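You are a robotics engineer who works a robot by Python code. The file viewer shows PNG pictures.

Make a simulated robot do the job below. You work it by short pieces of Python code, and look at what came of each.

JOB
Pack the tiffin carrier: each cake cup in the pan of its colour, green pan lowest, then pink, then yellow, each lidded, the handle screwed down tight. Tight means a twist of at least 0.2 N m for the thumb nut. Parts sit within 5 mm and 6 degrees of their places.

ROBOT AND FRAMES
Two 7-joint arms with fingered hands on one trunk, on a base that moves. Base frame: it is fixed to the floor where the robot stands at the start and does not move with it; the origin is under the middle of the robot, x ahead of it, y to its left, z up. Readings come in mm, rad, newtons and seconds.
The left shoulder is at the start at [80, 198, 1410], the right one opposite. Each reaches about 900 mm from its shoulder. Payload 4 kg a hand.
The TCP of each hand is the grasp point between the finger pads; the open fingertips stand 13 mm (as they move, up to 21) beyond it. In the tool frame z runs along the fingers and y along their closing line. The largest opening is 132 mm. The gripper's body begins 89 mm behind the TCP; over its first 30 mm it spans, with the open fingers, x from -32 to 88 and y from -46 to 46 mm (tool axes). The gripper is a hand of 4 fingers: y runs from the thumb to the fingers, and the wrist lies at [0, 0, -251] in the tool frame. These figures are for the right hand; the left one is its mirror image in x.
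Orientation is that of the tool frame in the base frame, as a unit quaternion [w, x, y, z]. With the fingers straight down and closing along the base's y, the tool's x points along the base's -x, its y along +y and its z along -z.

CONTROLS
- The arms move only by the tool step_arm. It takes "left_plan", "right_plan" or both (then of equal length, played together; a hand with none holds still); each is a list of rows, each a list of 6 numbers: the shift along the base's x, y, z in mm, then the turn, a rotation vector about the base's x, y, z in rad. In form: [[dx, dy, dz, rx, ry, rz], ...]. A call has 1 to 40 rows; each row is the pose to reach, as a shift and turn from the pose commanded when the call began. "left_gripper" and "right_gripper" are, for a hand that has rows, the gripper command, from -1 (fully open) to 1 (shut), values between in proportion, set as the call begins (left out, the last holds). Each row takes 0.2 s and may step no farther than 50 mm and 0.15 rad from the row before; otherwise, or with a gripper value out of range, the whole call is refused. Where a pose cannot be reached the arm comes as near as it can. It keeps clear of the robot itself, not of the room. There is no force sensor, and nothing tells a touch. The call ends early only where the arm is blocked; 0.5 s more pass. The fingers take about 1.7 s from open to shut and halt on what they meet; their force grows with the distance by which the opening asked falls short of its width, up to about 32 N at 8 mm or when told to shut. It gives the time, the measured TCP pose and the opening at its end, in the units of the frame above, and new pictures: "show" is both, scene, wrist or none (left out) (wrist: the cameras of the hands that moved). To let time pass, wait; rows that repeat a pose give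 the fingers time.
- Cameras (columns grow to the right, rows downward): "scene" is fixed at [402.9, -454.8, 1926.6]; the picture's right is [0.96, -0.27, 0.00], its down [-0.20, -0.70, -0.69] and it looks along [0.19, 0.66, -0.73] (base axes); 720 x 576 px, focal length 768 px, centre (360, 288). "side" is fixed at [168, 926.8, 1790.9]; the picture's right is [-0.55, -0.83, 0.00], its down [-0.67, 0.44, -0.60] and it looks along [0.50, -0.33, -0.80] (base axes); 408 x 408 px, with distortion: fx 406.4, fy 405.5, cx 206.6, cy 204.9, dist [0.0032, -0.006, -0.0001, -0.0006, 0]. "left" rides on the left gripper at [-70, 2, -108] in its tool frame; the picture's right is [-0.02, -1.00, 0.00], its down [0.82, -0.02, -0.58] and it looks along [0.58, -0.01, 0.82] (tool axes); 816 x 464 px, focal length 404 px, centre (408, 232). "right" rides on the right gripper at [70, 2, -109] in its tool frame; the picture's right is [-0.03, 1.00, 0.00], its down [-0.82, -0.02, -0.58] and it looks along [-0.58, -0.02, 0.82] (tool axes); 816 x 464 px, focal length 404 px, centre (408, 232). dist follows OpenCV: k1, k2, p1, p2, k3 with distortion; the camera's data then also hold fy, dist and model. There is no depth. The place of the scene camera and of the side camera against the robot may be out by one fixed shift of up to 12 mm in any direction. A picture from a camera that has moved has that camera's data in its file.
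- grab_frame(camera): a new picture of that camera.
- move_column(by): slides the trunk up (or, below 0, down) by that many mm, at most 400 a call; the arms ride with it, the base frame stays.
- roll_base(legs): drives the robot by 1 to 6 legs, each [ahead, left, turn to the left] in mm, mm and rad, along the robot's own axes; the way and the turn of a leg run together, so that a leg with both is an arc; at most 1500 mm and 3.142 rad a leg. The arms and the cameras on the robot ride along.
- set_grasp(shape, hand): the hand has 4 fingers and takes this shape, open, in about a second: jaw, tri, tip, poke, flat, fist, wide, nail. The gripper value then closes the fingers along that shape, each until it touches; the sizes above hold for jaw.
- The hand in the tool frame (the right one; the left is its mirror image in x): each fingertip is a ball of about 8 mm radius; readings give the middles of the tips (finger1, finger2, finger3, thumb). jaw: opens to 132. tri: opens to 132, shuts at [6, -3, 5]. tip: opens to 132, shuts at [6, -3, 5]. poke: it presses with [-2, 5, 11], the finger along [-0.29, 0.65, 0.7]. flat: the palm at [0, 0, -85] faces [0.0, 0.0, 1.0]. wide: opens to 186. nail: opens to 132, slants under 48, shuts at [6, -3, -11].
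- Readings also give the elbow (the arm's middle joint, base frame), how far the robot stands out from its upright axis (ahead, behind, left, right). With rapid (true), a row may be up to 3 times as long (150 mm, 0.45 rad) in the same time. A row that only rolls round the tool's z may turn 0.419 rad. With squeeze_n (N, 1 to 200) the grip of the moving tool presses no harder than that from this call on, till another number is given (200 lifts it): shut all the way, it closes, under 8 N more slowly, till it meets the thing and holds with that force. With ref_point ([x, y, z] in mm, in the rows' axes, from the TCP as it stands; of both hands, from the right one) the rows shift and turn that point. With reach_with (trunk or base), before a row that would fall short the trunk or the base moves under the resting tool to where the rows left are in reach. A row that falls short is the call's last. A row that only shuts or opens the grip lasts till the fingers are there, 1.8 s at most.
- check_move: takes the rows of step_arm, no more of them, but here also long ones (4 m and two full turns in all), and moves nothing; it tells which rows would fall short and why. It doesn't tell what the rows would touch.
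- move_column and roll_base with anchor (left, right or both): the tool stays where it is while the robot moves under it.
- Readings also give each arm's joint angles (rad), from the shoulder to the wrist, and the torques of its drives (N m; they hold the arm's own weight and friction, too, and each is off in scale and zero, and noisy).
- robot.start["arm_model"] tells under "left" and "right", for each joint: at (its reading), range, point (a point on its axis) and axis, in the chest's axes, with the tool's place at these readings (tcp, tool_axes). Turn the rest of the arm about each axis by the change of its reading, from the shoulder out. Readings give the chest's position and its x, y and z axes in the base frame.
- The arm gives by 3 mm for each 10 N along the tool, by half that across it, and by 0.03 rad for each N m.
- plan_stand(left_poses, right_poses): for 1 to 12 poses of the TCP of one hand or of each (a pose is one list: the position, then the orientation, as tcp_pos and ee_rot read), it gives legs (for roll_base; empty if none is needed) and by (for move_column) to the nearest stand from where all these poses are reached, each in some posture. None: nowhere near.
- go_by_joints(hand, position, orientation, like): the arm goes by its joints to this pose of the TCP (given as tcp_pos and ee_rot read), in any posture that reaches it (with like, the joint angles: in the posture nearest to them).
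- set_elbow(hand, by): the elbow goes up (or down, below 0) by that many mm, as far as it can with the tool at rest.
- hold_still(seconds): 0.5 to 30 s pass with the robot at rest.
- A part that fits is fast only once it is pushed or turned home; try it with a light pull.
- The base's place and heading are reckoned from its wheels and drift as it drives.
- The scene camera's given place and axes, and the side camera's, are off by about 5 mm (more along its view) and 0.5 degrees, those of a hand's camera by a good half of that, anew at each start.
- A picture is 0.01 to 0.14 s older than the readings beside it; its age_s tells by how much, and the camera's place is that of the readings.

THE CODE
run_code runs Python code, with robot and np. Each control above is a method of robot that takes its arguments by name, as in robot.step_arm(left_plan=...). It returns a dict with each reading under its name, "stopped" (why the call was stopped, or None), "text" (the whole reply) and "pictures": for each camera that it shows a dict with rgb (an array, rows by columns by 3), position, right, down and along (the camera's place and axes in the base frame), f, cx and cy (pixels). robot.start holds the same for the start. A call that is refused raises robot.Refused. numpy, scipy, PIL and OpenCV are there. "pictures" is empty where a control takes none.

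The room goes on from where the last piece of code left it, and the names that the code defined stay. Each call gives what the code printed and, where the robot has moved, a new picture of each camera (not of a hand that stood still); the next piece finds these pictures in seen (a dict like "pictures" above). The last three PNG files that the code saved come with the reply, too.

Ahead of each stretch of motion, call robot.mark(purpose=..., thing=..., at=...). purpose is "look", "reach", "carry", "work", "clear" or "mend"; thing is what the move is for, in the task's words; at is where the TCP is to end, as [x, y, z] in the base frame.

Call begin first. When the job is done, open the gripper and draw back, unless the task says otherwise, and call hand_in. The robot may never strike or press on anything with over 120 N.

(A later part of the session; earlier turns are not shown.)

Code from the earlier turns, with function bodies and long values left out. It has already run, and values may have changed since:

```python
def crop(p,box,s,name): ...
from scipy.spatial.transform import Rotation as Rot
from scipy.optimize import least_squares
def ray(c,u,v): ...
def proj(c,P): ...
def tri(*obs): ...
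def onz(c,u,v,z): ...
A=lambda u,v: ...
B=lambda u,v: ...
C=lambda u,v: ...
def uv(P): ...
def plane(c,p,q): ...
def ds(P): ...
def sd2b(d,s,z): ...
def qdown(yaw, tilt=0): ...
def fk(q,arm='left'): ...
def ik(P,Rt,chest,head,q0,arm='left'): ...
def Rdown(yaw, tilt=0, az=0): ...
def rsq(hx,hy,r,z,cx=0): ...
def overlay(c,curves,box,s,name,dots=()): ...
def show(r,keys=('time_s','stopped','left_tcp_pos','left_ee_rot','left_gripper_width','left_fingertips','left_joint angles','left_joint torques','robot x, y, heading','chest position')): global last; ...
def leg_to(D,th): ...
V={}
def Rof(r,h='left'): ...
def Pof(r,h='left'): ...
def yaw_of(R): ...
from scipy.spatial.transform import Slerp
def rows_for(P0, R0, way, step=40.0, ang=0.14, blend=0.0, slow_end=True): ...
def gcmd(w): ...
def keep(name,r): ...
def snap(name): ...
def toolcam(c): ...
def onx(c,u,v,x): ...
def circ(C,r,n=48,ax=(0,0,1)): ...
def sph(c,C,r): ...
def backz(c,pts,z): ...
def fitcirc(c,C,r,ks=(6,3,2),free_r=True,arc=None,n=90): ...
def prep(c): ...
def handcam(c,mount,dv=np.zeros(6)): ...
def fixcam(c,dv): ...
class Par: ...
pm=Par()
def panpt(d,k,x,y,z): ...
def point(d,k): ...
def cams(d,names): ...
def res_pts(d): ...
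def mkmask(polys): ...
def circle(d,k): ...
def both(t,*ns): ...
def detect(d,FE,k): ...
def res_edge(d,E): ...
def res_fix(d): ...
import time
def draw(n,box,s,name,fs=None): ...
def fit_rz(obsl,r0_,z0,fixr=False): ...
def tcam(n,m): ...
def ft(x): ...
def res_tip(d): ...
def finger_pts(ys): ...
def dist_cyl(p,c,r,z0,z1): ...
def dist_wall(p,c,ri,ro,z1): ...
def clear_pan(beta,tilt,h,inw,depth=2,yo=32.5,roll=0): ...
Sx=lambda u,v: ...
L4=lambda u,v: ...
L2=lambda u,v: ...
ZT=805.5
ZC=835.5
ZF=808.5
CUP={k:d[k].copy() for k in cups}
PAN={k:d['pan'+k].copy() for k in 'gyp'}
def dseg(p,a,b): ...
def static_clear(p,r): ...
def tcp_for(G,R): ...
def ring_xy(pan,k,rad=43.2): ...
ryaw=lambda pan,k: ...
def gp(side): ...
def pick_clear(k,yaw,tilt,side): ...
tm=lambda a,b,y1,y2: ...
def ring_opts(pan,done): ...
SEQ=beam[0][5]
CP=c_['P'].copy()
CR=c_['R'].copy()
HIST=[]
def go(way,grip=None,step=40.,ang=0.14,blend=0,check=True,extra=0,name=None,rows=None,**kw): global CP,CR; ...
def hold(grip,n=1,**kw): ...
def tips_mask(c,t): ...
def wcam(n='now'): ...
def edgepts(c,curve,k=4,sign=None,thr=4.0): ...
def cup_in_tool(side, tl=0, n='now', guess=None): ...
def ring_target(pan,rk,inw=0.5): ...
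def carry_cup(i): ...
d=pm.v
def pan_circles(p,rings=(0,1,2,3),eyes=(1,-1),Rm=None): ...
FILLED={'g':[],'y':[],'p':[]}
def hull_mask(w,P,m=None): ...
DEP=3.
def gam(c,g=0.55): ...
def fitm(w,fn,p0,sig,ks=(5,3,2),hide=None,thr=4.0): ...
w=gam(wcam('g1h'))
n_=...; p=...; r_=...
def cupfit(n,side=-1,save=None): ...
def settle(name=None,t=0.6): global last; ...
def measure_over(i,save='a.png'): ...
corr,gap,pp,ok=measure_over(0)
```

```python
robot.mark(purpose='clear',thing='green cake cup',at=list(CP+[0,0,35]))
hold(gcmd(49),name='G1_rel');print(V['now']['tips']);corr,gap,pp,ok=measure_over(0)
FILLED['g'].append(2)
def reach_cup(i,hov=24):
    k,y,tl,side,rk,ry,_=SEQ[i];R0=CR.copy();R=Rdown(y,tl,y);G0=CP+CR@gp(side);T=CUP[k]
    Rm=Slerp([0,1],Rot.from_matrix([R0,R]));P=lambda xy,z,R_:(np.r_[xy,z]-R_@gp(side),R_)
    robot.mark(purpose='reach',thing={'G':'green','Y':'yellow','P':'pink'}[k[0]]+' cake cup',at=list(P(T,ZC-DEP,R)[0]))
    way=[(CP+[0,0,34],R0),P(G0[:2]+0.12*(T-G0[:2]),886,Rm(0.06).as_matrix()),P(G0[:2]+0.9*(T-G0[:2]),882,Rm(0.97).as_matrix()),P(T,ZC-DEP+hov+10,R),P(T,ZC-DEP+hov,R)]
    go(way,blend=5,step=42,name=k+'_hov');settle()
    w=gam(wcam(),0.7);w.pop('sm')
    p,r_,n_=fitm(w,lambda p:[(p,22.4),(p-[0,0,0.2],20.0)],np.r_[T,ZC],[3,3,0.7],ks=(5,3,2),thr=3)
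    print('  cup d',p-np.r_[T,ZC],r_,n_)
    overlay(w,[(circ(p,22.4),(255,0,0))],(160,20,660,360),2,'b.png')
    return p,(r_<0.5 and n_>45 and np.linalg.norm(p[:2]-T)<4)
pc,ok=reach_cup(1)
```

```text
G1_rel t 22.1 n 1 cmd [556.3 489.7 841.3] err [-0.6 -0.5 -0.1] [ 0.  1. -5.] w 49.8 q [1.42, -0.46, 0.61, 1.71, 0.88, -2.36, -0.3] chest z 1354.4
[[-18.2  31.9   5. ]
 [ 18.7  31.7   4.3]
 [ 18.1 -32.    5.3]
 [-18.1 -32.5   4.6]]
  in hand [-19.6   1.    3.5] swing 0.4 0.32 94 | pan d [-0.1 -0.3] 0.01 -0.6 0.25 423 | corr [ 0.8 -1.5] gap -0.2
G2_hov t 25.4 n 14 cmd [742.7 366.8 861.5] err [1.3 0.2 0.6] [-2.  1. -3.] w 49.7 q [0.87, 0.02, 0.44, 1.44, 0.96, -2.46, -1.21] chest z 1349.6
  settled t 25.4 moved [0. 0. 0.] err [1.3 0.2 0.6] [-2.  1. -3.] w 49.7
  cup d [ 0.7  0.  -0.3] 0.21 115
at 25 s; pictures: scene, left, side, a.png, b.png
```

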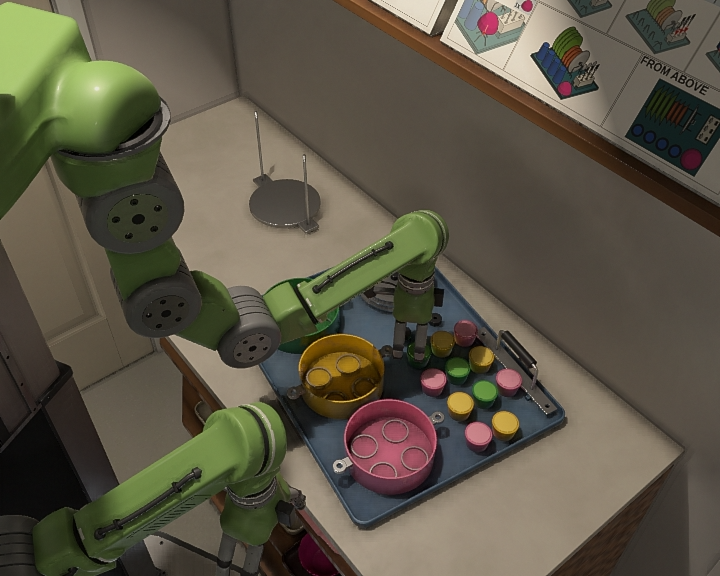

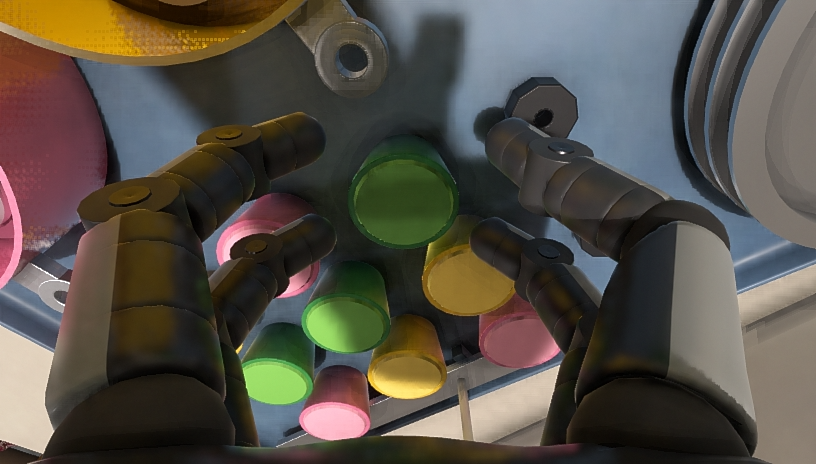

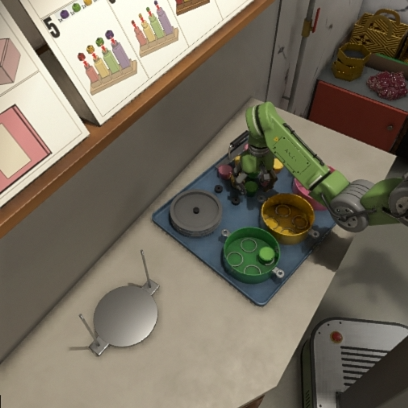

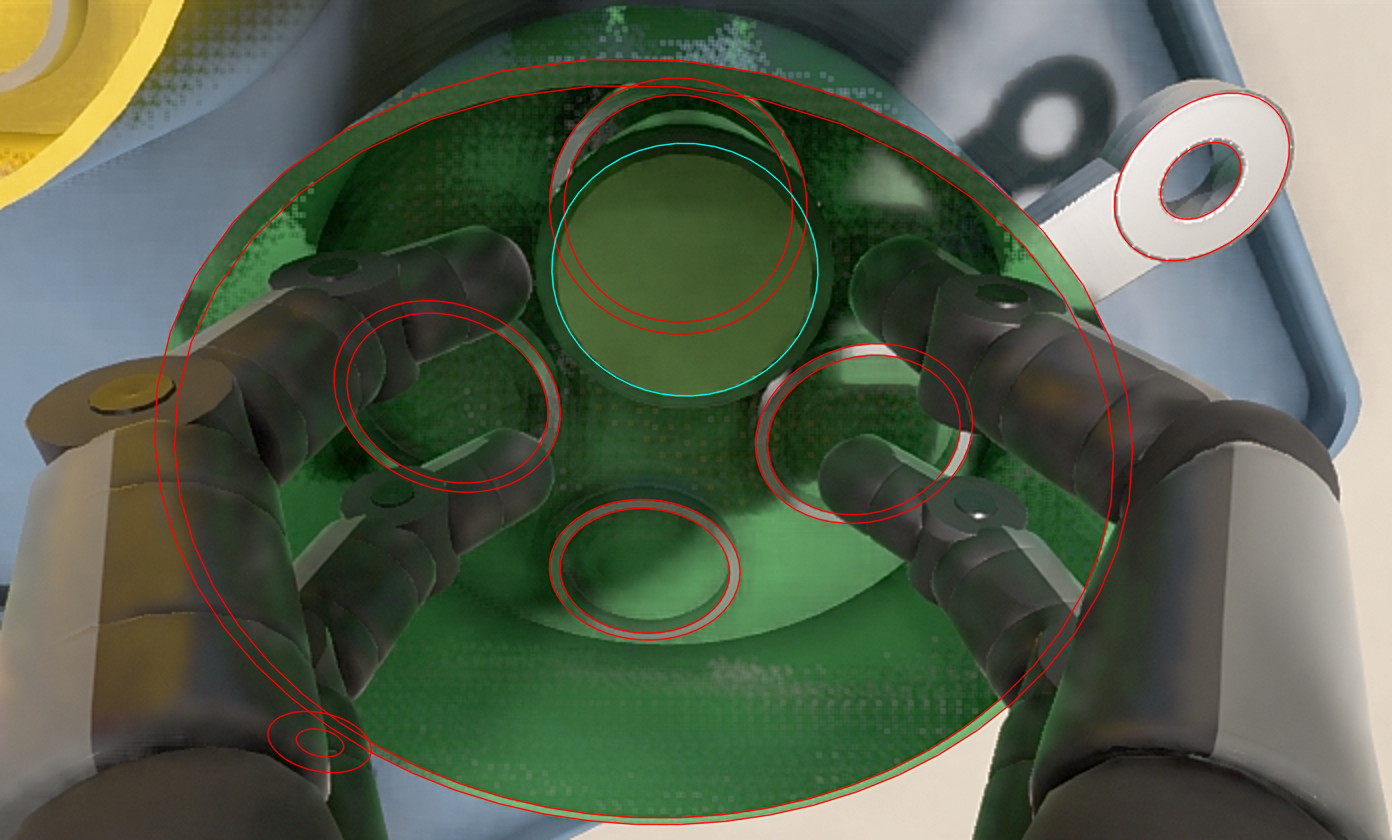

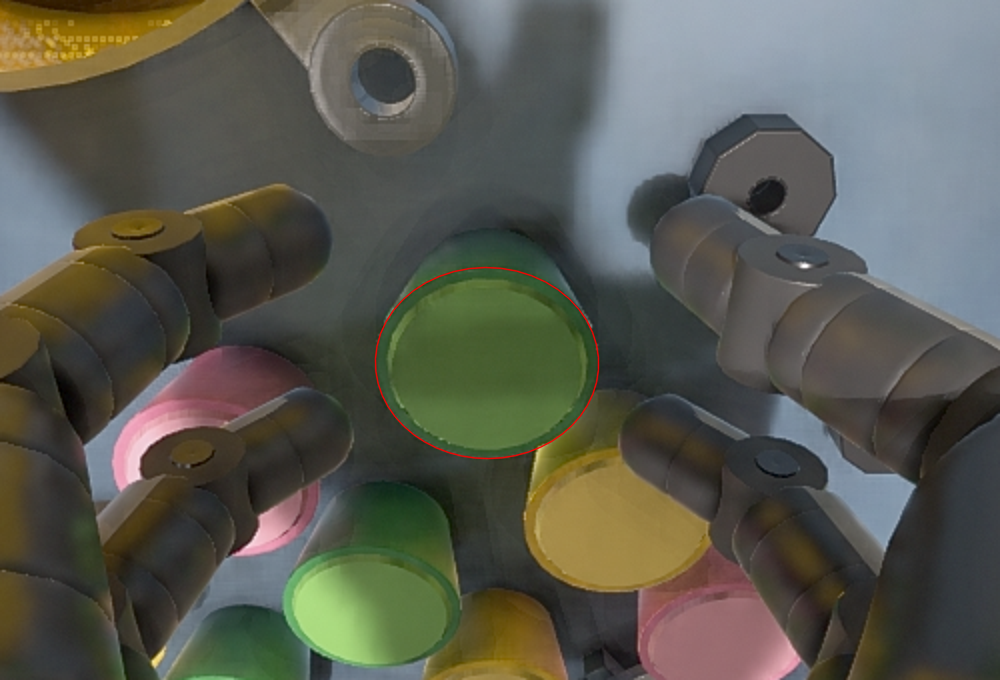

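```python
def grasp_cup(i,pc):
    k,y,tl,side,rk,ry,_=SEQ[i];R=Rdown(y,tl,y);err=V['now']['P0']-CP
    G=np.r_[CUP[k]+0.5*(pc[:2]-CUP[k]),ZC-DEP]-0.4*err
    T=G-R@gp(side)
    go([(np.r_[T[:2],CP[2]-10],R),(T,R)],step=14)
    hold(gcmd(37),squeeze_n=12,name=k+'_grip');print('  tips',V['now']['tips'][:,1],'in hand',cupfit('now',side)[:3])
DEP=3.5
grasp_cup(1,pc);carry_cup(1);settle();print(V['now']['tips'][:,1]);corr,gap,pp,ok=measure_over(1);print(ok)
```

```text
v8 t 26.4 n 3 cmd [742.5 366.7 836.8] err [-0.8  0.4 -0.5] [-3. -0. -2.] w 49.7 q [0.87, 0.04, 0.37, 1.44, 0.87, -2.33, -1.3] chest z 1349.5
G2_grip t 27.7 n 1 cmd [742.5 366.7 836.8] err [-0.7  0.3 -0.1] [-4. -2.  0.] w 37.6 q [0.87, 0.04, 0.37, 1.44, 0.87, -2.33, -1.29] chest z 1349.6
  tips [ 24.1  28.6 -29.2 -26. ] in hand (array([22.6,  0.6,  4.3]), np.float64(-2.1), (0.34, 83))
G2_over t 31.0 n 14 cmd [584.  527.5 856.8] err [ 0.7 -0.3  1.9] [-3.  0.  2.] w 37.6 q [1.44, -0.39, 0.78, 1.47, 0.89, -2.37, -0.4] chest z 1354.1
  settled t 31.0 moved [-0.1 -0.1  0.1] err [ 0.6 -0.4  2. ] [-3. -0.  2.] w 37.6
[ 26.1  27.6 -27.7 -26. ]
  in hand [19.7  0.3  1.8] swing -0.1 0.25 82 | pan d [-0.6 -0.3] 0.1 0.5 0.24 366 | corr [-2.1 -0.7] gap 17.9
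True
at 31 s; pictures: scene, left, side, a.png
```

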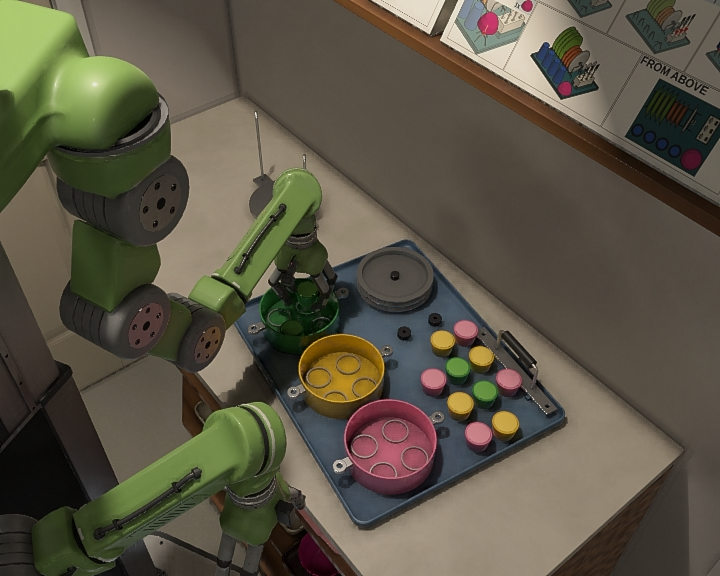

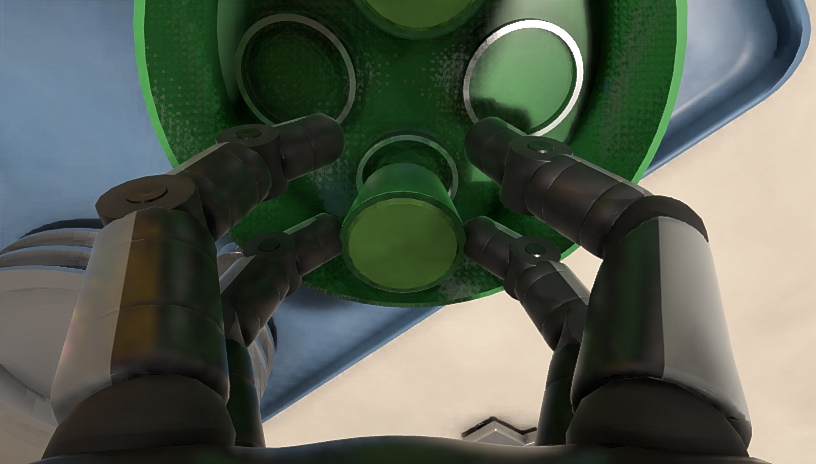

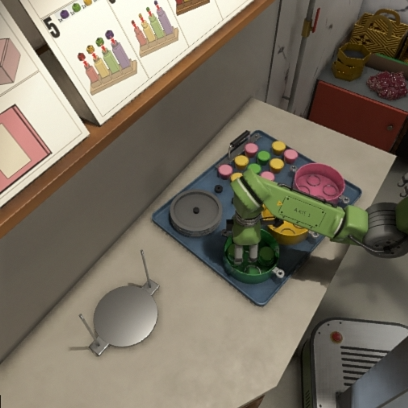

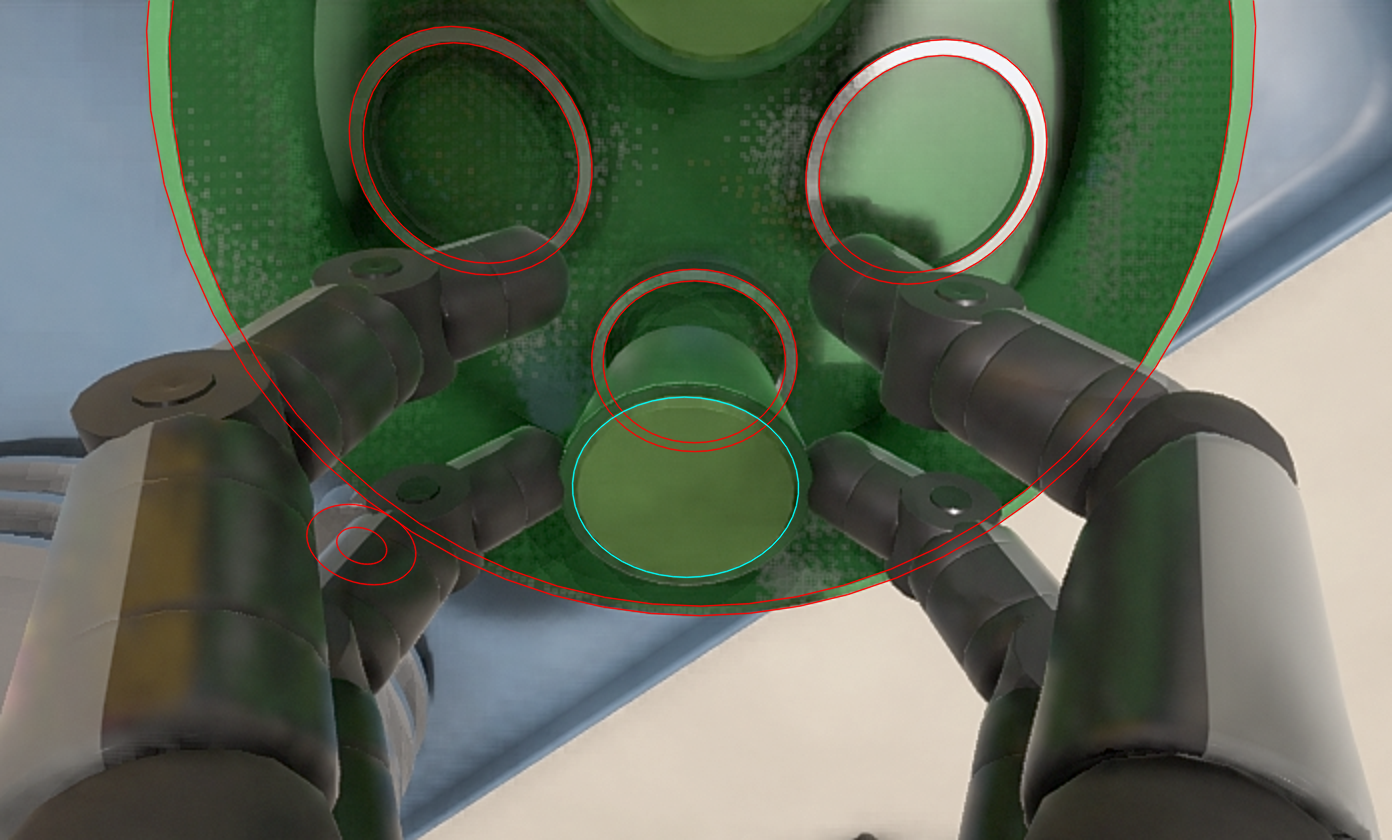

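```python
def place_cup(i,corr,gap,h=0.3):
    k,y,tl,side,rk,ry,_=SEQ[i];pan=k[0].lower();err=V['now']['P0']-CP
    dxy=corr+0.45*err[:2];dz=-(gap-h)+0.45*err[2]
    go([(CP+np.r_[dxy,dz*0.4],CR),(CP+np.r_[dxy,dz],CR)],step=7);settle()
    corr,gap,pp,ok=measure_over(i)
    if not(ok and np.linalg.norm(corr)<2.4 and gap<h+1.8): print('NOT RELEASED');return False
    robot.mark(purpose='clear',thing={'g':'green','y':'yellow','p':'pink'}[pan]+' cake cup',at=list(CP+[0,0,35]))
    hold(gcmd(48),name=k+'_rel');corr,gap,pp,ok=measure_over(i);FILLED[pan].append(rk)
    return ok and np.linalg.norm(corr)<3 and abs(gap)<2
if place_cup(1,corr,gap): pc,ok=reach_cup(2)
```

```text
v11 t 32.4 n 4 cmd [582.2 526.6 840. ] err [-0.8  0.4  0.4] [-2. -0.  1.] w 38.3 q [1.45, -0.38, 0.72, 1.48, 0.84, -2.29, -0.46] chest z 1354.1
  settled t 32.4 moved [0. 0. 0.] err [-0.8  0.4  0.4] [-2. -0.  1.] w 38.3
  in hand [19.8  0.5  1.4] swing 0.6 0.3 70 | pan d [-0.4  0.7] 0.06 -0.2 0.24 296 | corr [1.  0.1] gap 0.7
G2_rel t 33.3 n 1 cmd [582.2 526.6 840. ] err [-0.8  0.4  0.4] [-1. -1.  1.] w 47.1 q [1.45, -0.38, 0.72, 1.48, 0.84, -2.29, -0.46] chest z 1354.1
  in hand [20.2  0.3  1.4] swing 1.1 0.36 73 | pan d [-0.3  0.7] 0.06 -0.2 0.26 318 | corr [ 0.9 -0.4] gap 0.7
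Y1_hov t 36.6 n 14 cmd [794.3 380.8 861. ] err [-1.2 -1.5 -1.4] [-1.  4. -2.] w 48.5 q [0.87, 0.0, 0.91, 0.78, 0.72, -2.1, 1.57] chest z 1351.9
  settled t 36.6 moved [0. 0. 0.] err [-1.2 -1.5 -1.4] [-1.  4. -2.] w 48.5
  cup d [-0.5 -0.1 -0.7] 0.32 80
at 37 s; pictures: scene, left, side, a.png, b.png
```

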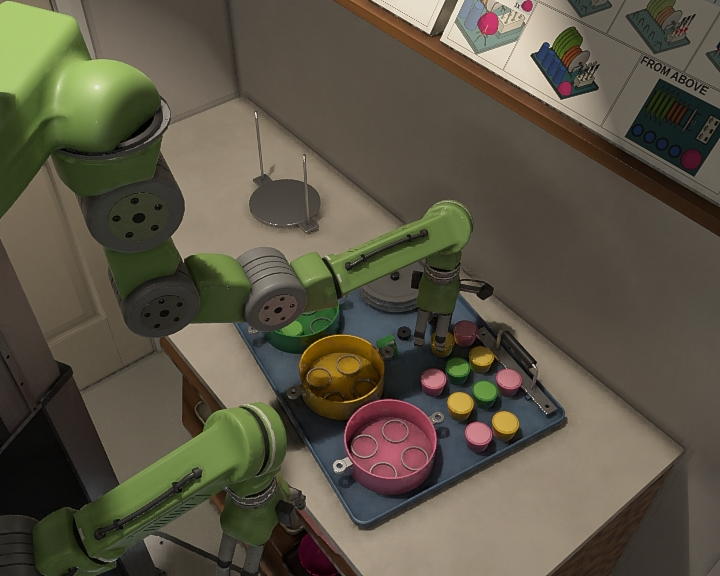

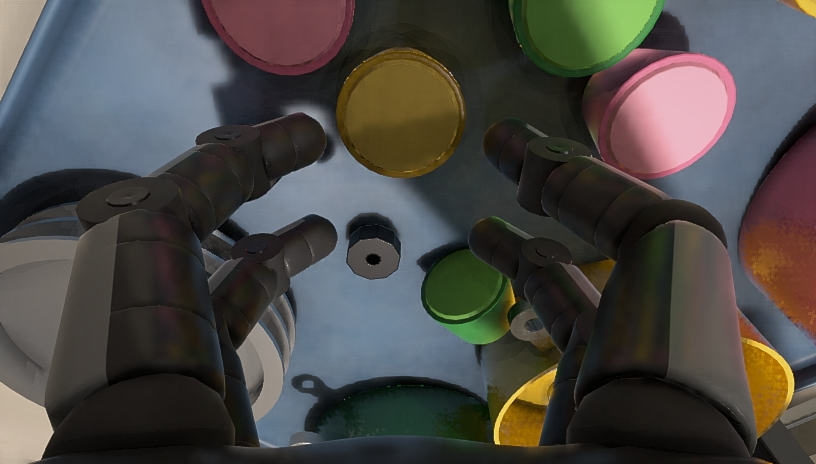

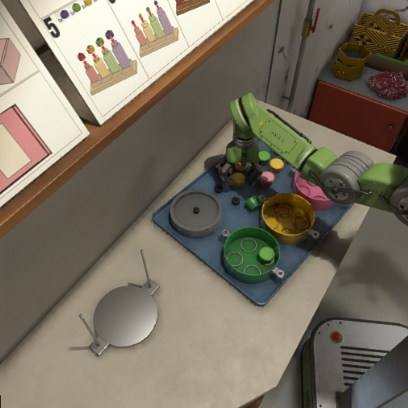

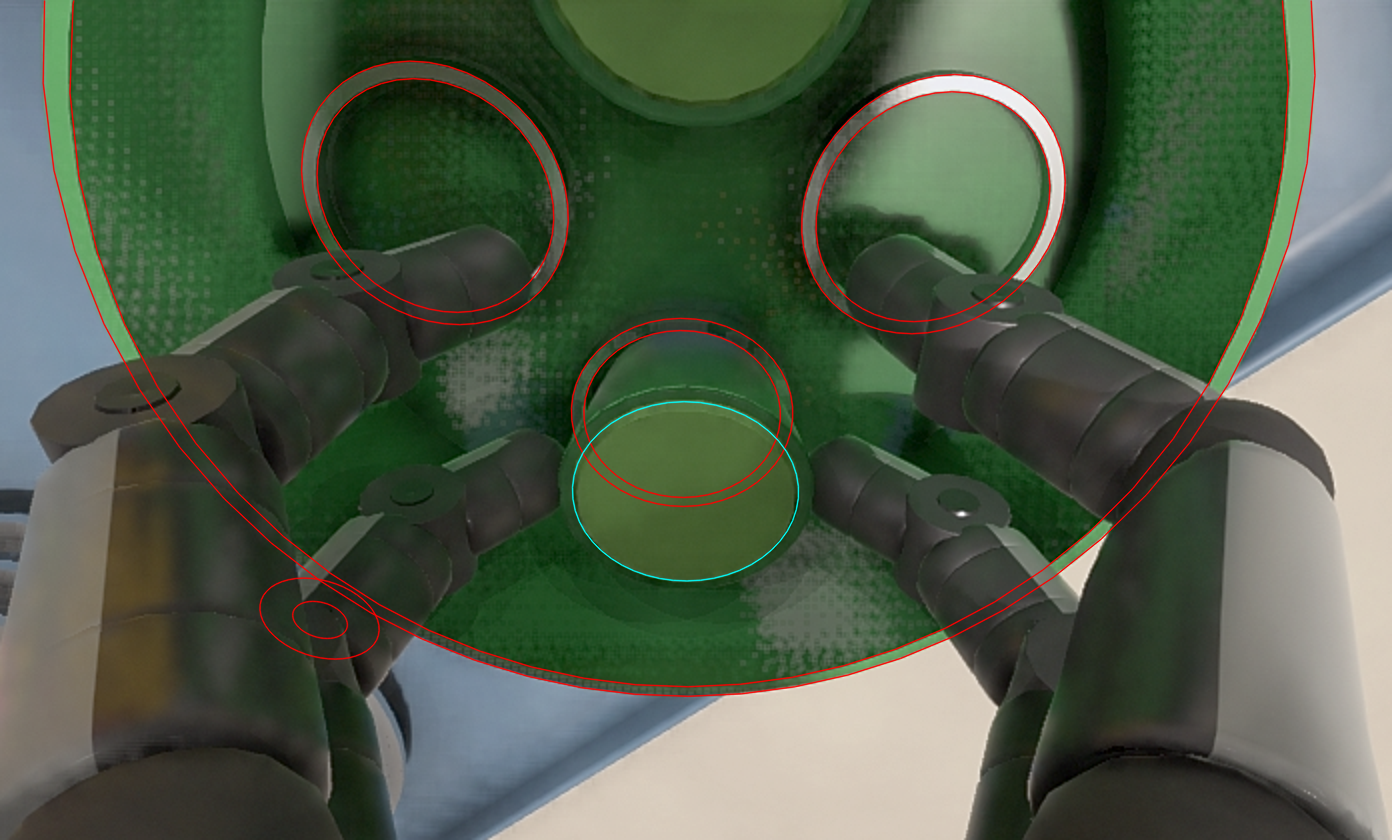

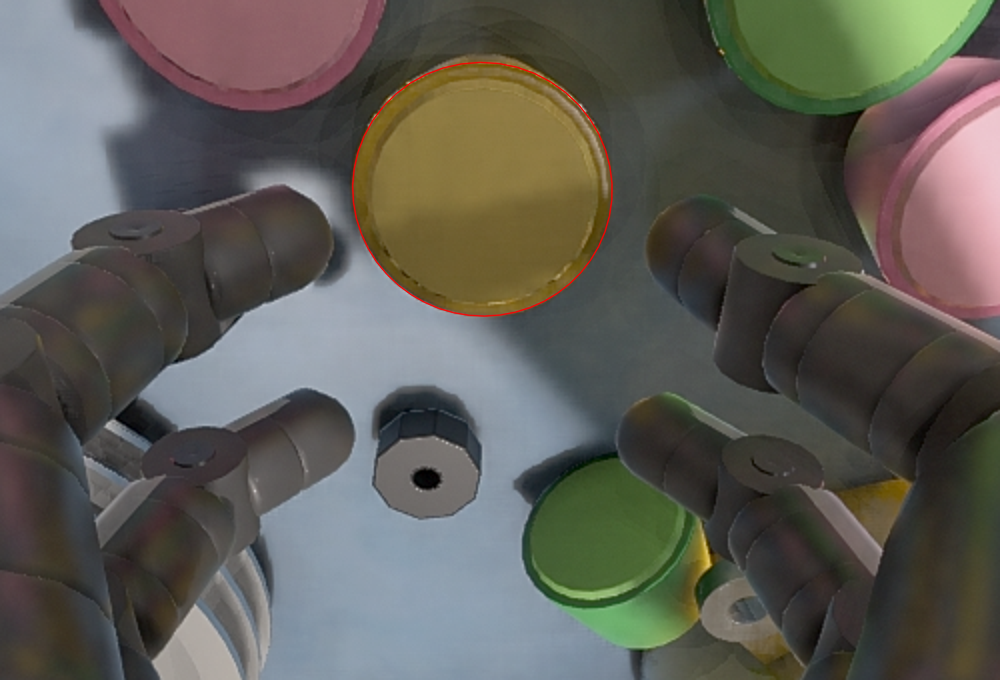

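```python
print('tips at release',V['G2_rel']['tips']);print('tips before',V['v11']['tips']);print('now',V['now']['tips'])
V['s2']=seen['scene'];V['d2']=seen['side']
crop(gam(V['now']),(390,220,600,380),6,'a.png');crop(gam(seen['scene']),(330,300,450,390),10,'b.png');crop(gam(seen['side']),(210,175,320,290),10,'c.png')
```

```text
tips at release [[-18.4  32.2   4.8]
 [ 18.3  28.3   5.3]
 [ 17.8 -27.7   4.4]
 [-18.1 -32.5   4.8]]
tips before [[-17.7  26.1   5.3]
 [ 18.3  28.3   5.3]
 [ 18.3 -27.    5.8]
 [-18.2 -26.    6.1]]
now [[-18.4  32.2   4.8]
 [ 18.5  31.7   5.2]
 [ 18.  -32.5   4.4]
 [-18.1 -32.5   4.8]]
at 37 s; pictures: a.png, b.png, c.png
```

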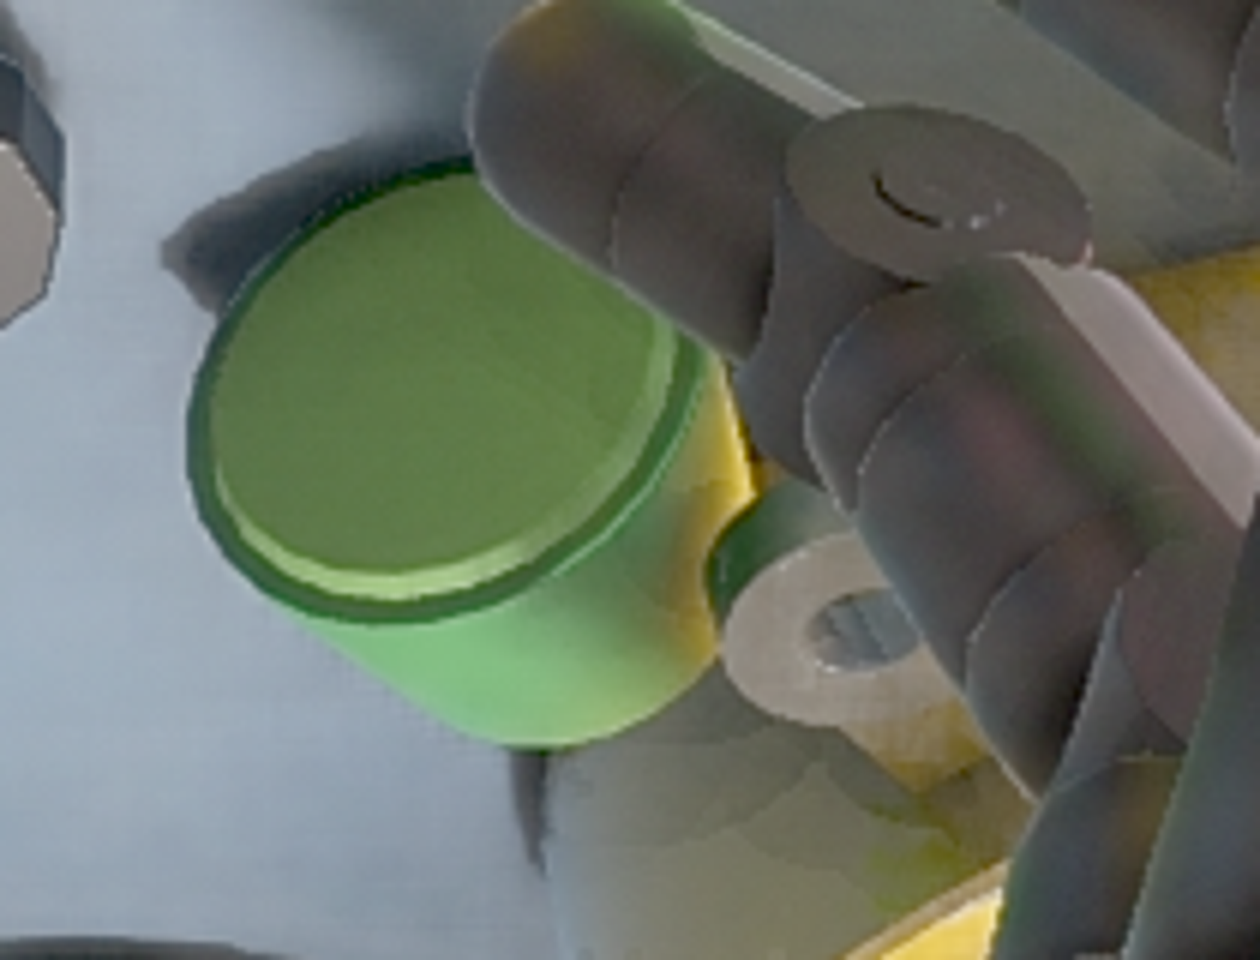

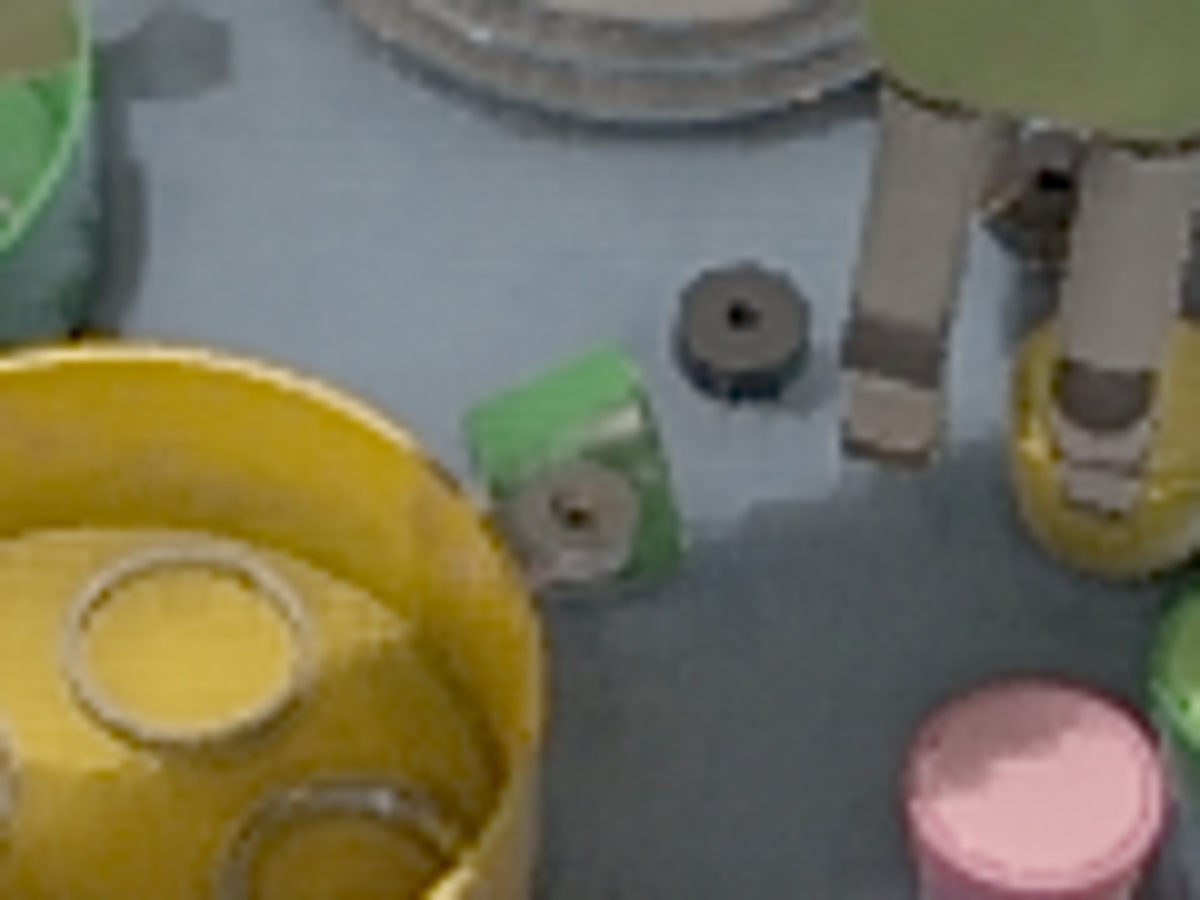

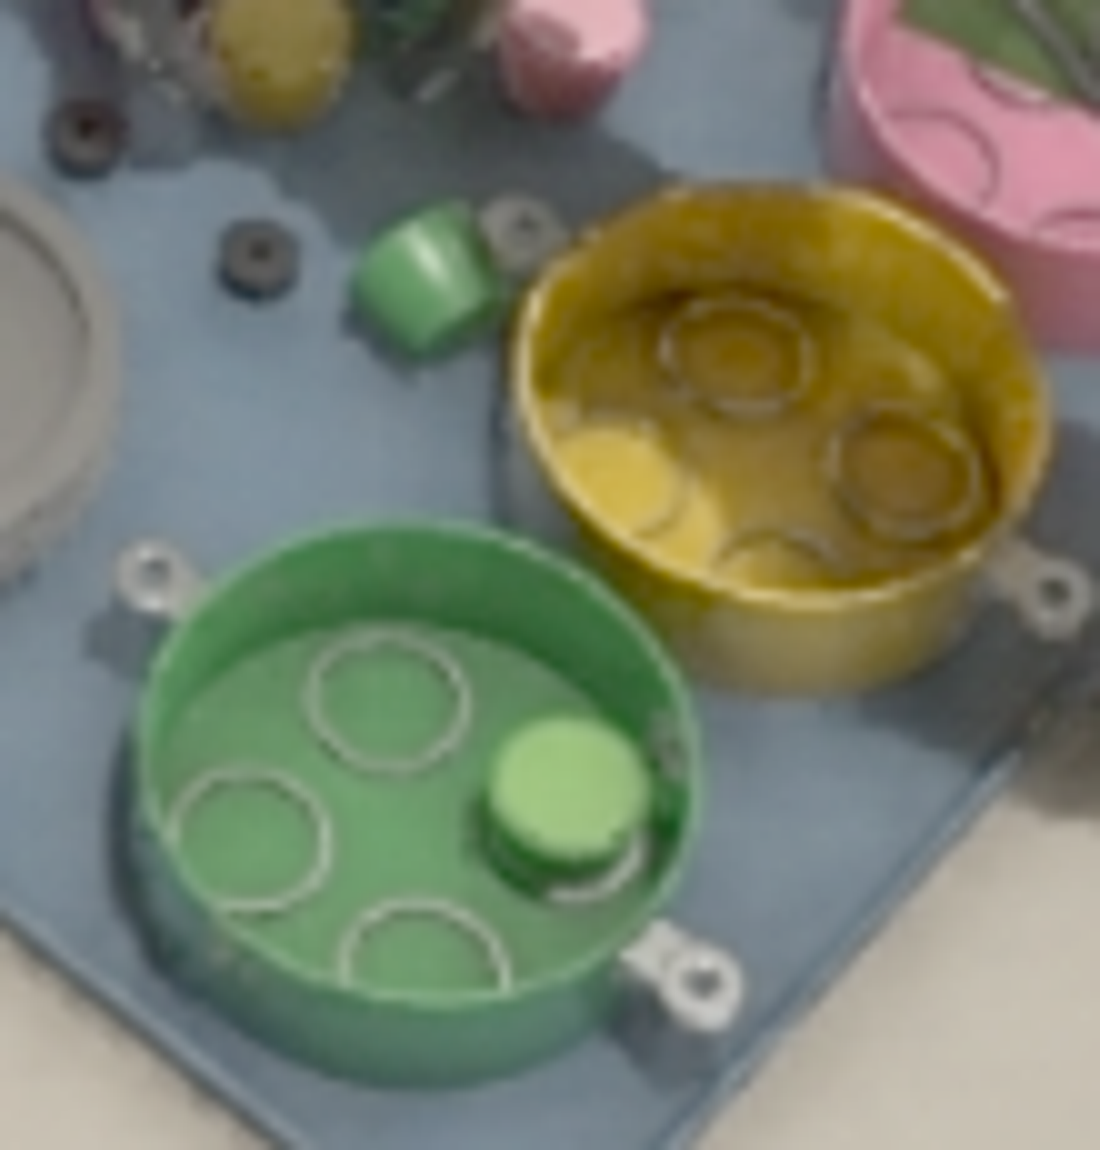

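```python
FILLED['g']=[2]
w=gam(wcam(),0.7);w.pop('sm')
def axR(az,el):
    a=np.array([np.cos(el)*np.cos(az),np.cos(el)*np.sin(az),np.sin(el)]);b=np.array([-np.sin(az),np.cos(az),0]);return np.c_[np.cross(b,a),b,a]
rim=np.array([(187,440),(215,330),(300,225),(400,172),(215,540),(290,605),(380,626),(480,605),(590,540),(670,440),(706,360)])/6+[390,220]
foot=np.array([(480,742),(540,748),(620,728),(700,675)])/6+[390,220]
def res(p):
    Rm=axR(p[3],p[4]);a=np.linspace(0,2*np.pi,720);u=np.c_[np.cos(a),np.sin(a),0*a]@Rm.T;o=[]
    for pts_,C,r in((rim,p[:3],22.45),(foot,p[:3]-30*Rm[:,2],17.7)):
        q=proj(w,C+r*u);o+=[np.linalg.norm(q-x,axis=1).min() for x in pts_]
    return np.r_[o,(p[2]-22.45*np.cos(p[4])-ZT)/0.7]
s=least_squares(res,[722,398,828,-0.2,0.15],diff_step=1e-3,x_scale=[1,1,1,.05,.05]);print(s.x[:3],np.degrees(s.x[3:]),np.abs(s.fun).max())
lp=s.x
def lfn(p):
    Rm=axR(p[3],p[4]);return [(p[:3],22.45,Rm),(p[:3]-0.2*Rm[:,2],20,Rm),(p[:3]-30*Rm[:,2],17.7,Rm,(140,250))]
lp,r_,n_=fitm(w,lfn,lp,[2,2,0.7,0.1,0.1],ks=(2,2),thr=3);print(lp[:3],np.degrees(lp[3:]),r_,n_)
Rm=axR(*lp[3:]);print('foot',lp[:3]-30*Rm[:,2],'eye',point(d,'y_far'),'nut',d['nut1'])
cv=[(circ(c_[0],c_[1],ax=Rm[:,2]),(255,0,0)) for c_ in lfn(lp)]+[(circ(c_[0],c_[1]),(0,255,255)) for c_ in pan_circles(np.r_[PAN['y'],0],())]+[(circ(point(d,'nut1'),13.5),(0,255,255))]
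overlay(w,cv,(330,200,816,450),3,'a.png')
SC=lambda p:fixcam(p,pm.v['sc']);SD=lambda p:fixcam(p,pm.v['sd'])
overlay(gam(SC(V['s2'])),cv,(290,300,450,430),8,'b.png')
overlay(gam(SD(V['d2'])),cv+[(circ(c_[0],c_[1]),(0,255,255)) for c_ in pan_circles(np.r_[PAN['g'],0],())],(210,175,320,290),9,'c.png')
```

```text
[721.7 389.2 825.3] [-2.8  7.9] 3.4412075365824943
[722.5 389.  826.2] [-2.6  8.3] 0.21 104
foot [692.8 390.3 821.9] eye [700.8 368.  847.1] nut [752.8 421.4]
at 37 s; pictures: a.png, b.png, c.png
```

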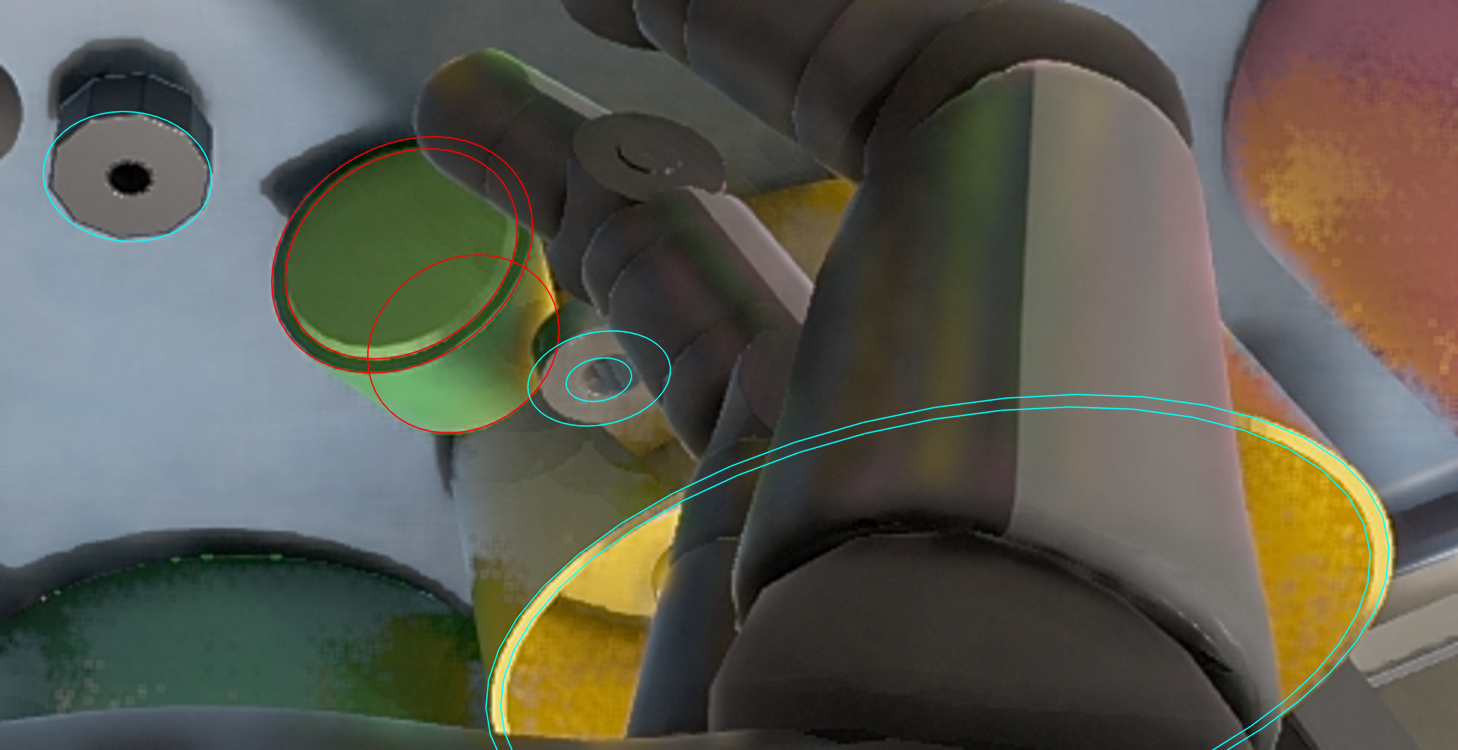

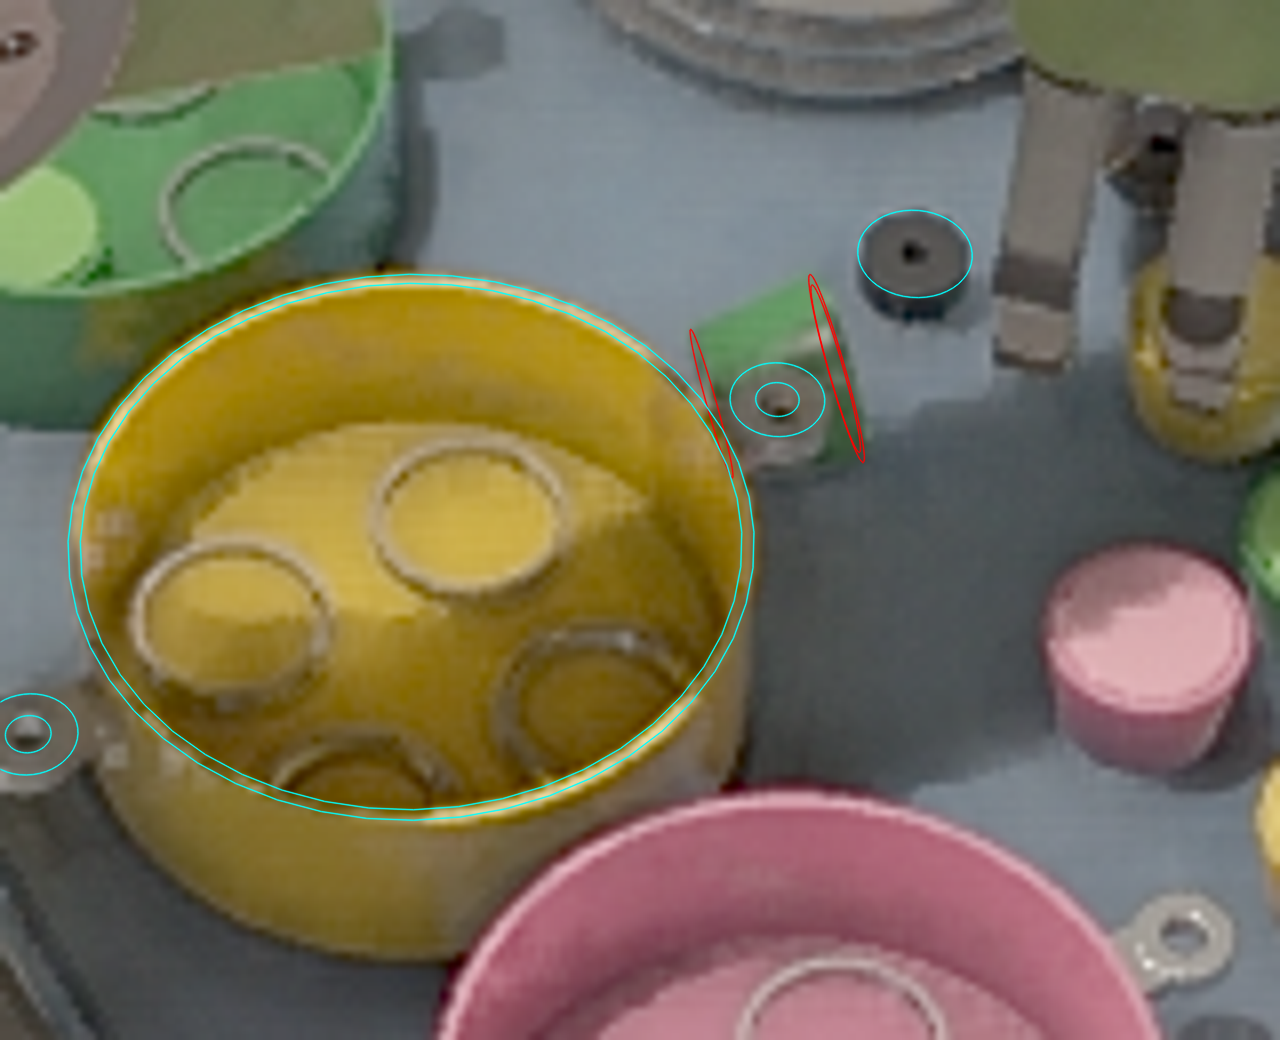

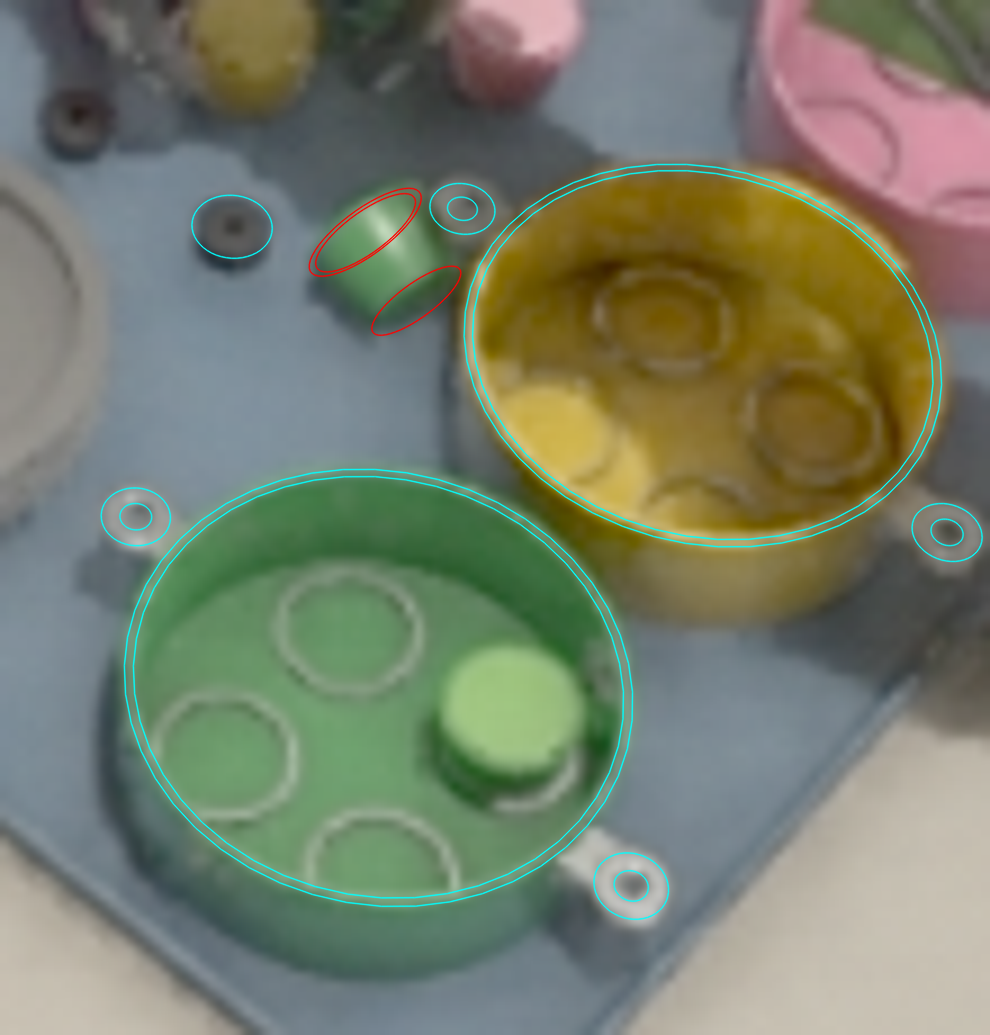

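```python
def release(side,wd=52):
    idx=(0,3) if side<0 else (1,2)
    for n_ in range(3):
        hold(gcmd(wd+4*n_));t=V['now']['tips'];print('  tips',t[:,1])
        if min(abs(t[idx[0],1]),abs(t[idx[1],1]))>31.5: return True
    return False
def place_cup(i,corr,gap,h=0.3):
    k,y,tl,side,rk,ry,_=SEQ[i];pan=k[0].lower();err=V['now']['P0']-CP
    dxy=corr+0.45*err[:2];dz=-(gap-h)+0.45*err[2]
    go([(CP+np.r_[dxy,dz*0.4],CR),(CP+np.r_[dxy,dz],CR)],step=7);settle()
    corr,gap,pp,ok=measure_over(i)
    if not(ok and np.linalg.norm(corr)<2.4 and gap<h+1.8): print('NOT RELEASED');return False
    robot.mark(purpose='clear',thing={'g':'green','y':'yellow','p':'pink'}[pan]+' cake cup',at=list(CP+[0,0,35]))
    rel=release(side);corr,gap,pp,ok=measure_over(i);FILLED[pan].append(rk)
    return rel and ok and np.linalg.norm(corr)<3 and abs(gap)<2
robot.mark(purpose='reach',thing='yellow cake cup',at=list(np.r_[CUP['Y1'],ZC-DEP]-CR@gp(-1)))
grasp_cup(2,pc);carry_cup(2);settle();corr,gap,pp,ok=measure_over(2);print(ok)
if ok: print(place_cup(2,corr,gap))
```

```text
v14 t 37.7 n 3 cmd [794.5 381.3 837.5] err [-0.1 -0.9 -2.2] [-1.  2. -1.] w 48.5 q [0.88, 0.03, 0.84, 0.77, 0.67, -2.01, 1.51] chest z 1351.9
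Y1_grip t 38.8 n 1 cmd [794.5 381.3 837.5] err [ 0.1 -1.1 -2.5] [-1.  2. -1.] w 34.4 q [0.88, 0.03, 0.84, 0.77, 0.67, -2.01, 1.51] chest z 1351.9
  tips [ 26.2  11.9  -9.9 -27.6] in hand (array([-17.1,   0.3,   0.6]), np.float64(-0.2), (0.21, 74))
Y1_over t 41.7 n 14 cmd [595.2 326.2 857.5] err [38.9 10.4 44.6] [  1.  -5. 233.] w 36.7 q [0.83, -0.7, 1.16, 1.47, 0.97, -2.48, 0.62] chest z 1344.4
Traceback (most recent call last):
  File "code42", line 18, in <module>
    grasp_cup(2,pc);carry_cup(2);settle();corr,gap,pp,ok=measure_over(2);print(ok)
                    ~~~~~~~~~^^^
  File "code30", line 12, in carry_cup
    go([P(G0[:2],ZLIFT-14,R0),P(G0[:2]+0.12*(T-G0[:2]),ZLIFT+3,Rm(0.05).as_matrix()),P(G0[:2]+0.93*(T-G0[:2]),ZLIFT+2,Rm(0.97).as_matrix()),P(T,ZLIFT-8,R),P(T,zf+17,R)],blend=6,step=42,name=k+'_over')
    ~~^^^^^^^^^^^^^^^^^^^^^^^^^^^^^^^^^^^^^^^^^^^^^^^^^^^^^^^^^^^^^^^^^^^^^^^^^^^^^^^^^^^^^^^^^^^^^^^^^^^^^^^^^^^^^^^^^^^^^^^^^^^^^^^^^^^^^^^^^^^^^^^^^^^^^^^^^^^^^^^^^^^^^^^^^^^^^^^^^^^^^^^^^^^^^^^^^^
  File "code27", line 19, in go
    if r['stopped']: raise RuntimeError('STOPPED '+str(r['stopped'])+r['text'])
                     ^^^^^^^^^^^^^^^^^^^^^^^^^^^^^^^^^^^^^^^^^^^^^^^^^^^^^^^^^^
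RuntimeError: STOPPED stopped in row 13 (left hand): the arm was blocked (arm near the robot's body); the commanded pose is now the measured onetime_s: 41.7
left_tcp_pos: [634.0, 336.4, 902.6]
left_ee_rot: [0.001, 0.784, 0.621, 0.003]
left_gripper_width: 36.7
left_shape: tip
left_fingertips: [[-18.2, 27.1, 5.9], [18.2, 25.0, 4.9], [17.9, -24.6, 5.3], [-17.6, -28.3, 5.8]]
left_joint angles: [0.826, -0.696, 1.155, 1.47, 0.972, -2.485, 0.618]
left_joint torques: [-0.15, 2.97, 11.72, 7.8, 0.06, 0.06, 0.05]
left_elbow: [335.9, 299.5, 1081.4]
right_tcp_pos: [410.4, 24.4, 940.8]
right_ee_rot: [-0.001, 0.344, 0.939, -0.001]
right_gripper_width: 131.8
right_shape: jaw
right_fingertips: [[18.3, 74.4, 5.3], [-17.3, 74.0, 4.8], [-18.5, -74.0, 5.4], [18.5, -74.0, 4.8]]
right_joint angles: [-0.782, -0.525, 1.152, 1.421, 1.89, 2.813, 1.101]
right_joint torques: [-0.82, 6.55, 12.27, 5.31, -0.03, -0.04, 0.04]
right_elbow: [125.1, 1.9, 1084.9]
left joints allow a turn about the tool's z of: [3.84, -0.175]
trunk travel left (down, up): [-758.0, 82.0]
robot x, y, heading: [143.6, 200.5, -0.701]
stands out: [373.0, 275.0, 472.0, 340.0]
chest position: [149.8, 201.0, 1344.4]
chest axes: [[0.7635, -0.6458, -0.0013], [0.6458, 0.7635, -0.0013], [0.0018, 0.0001, 1.0]]
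stopped in row 13 (left hand): the arm was blocked (arm near the robot's body); the commanded pose is now the measured one
at 42 s; pictures: scene, left, side
```

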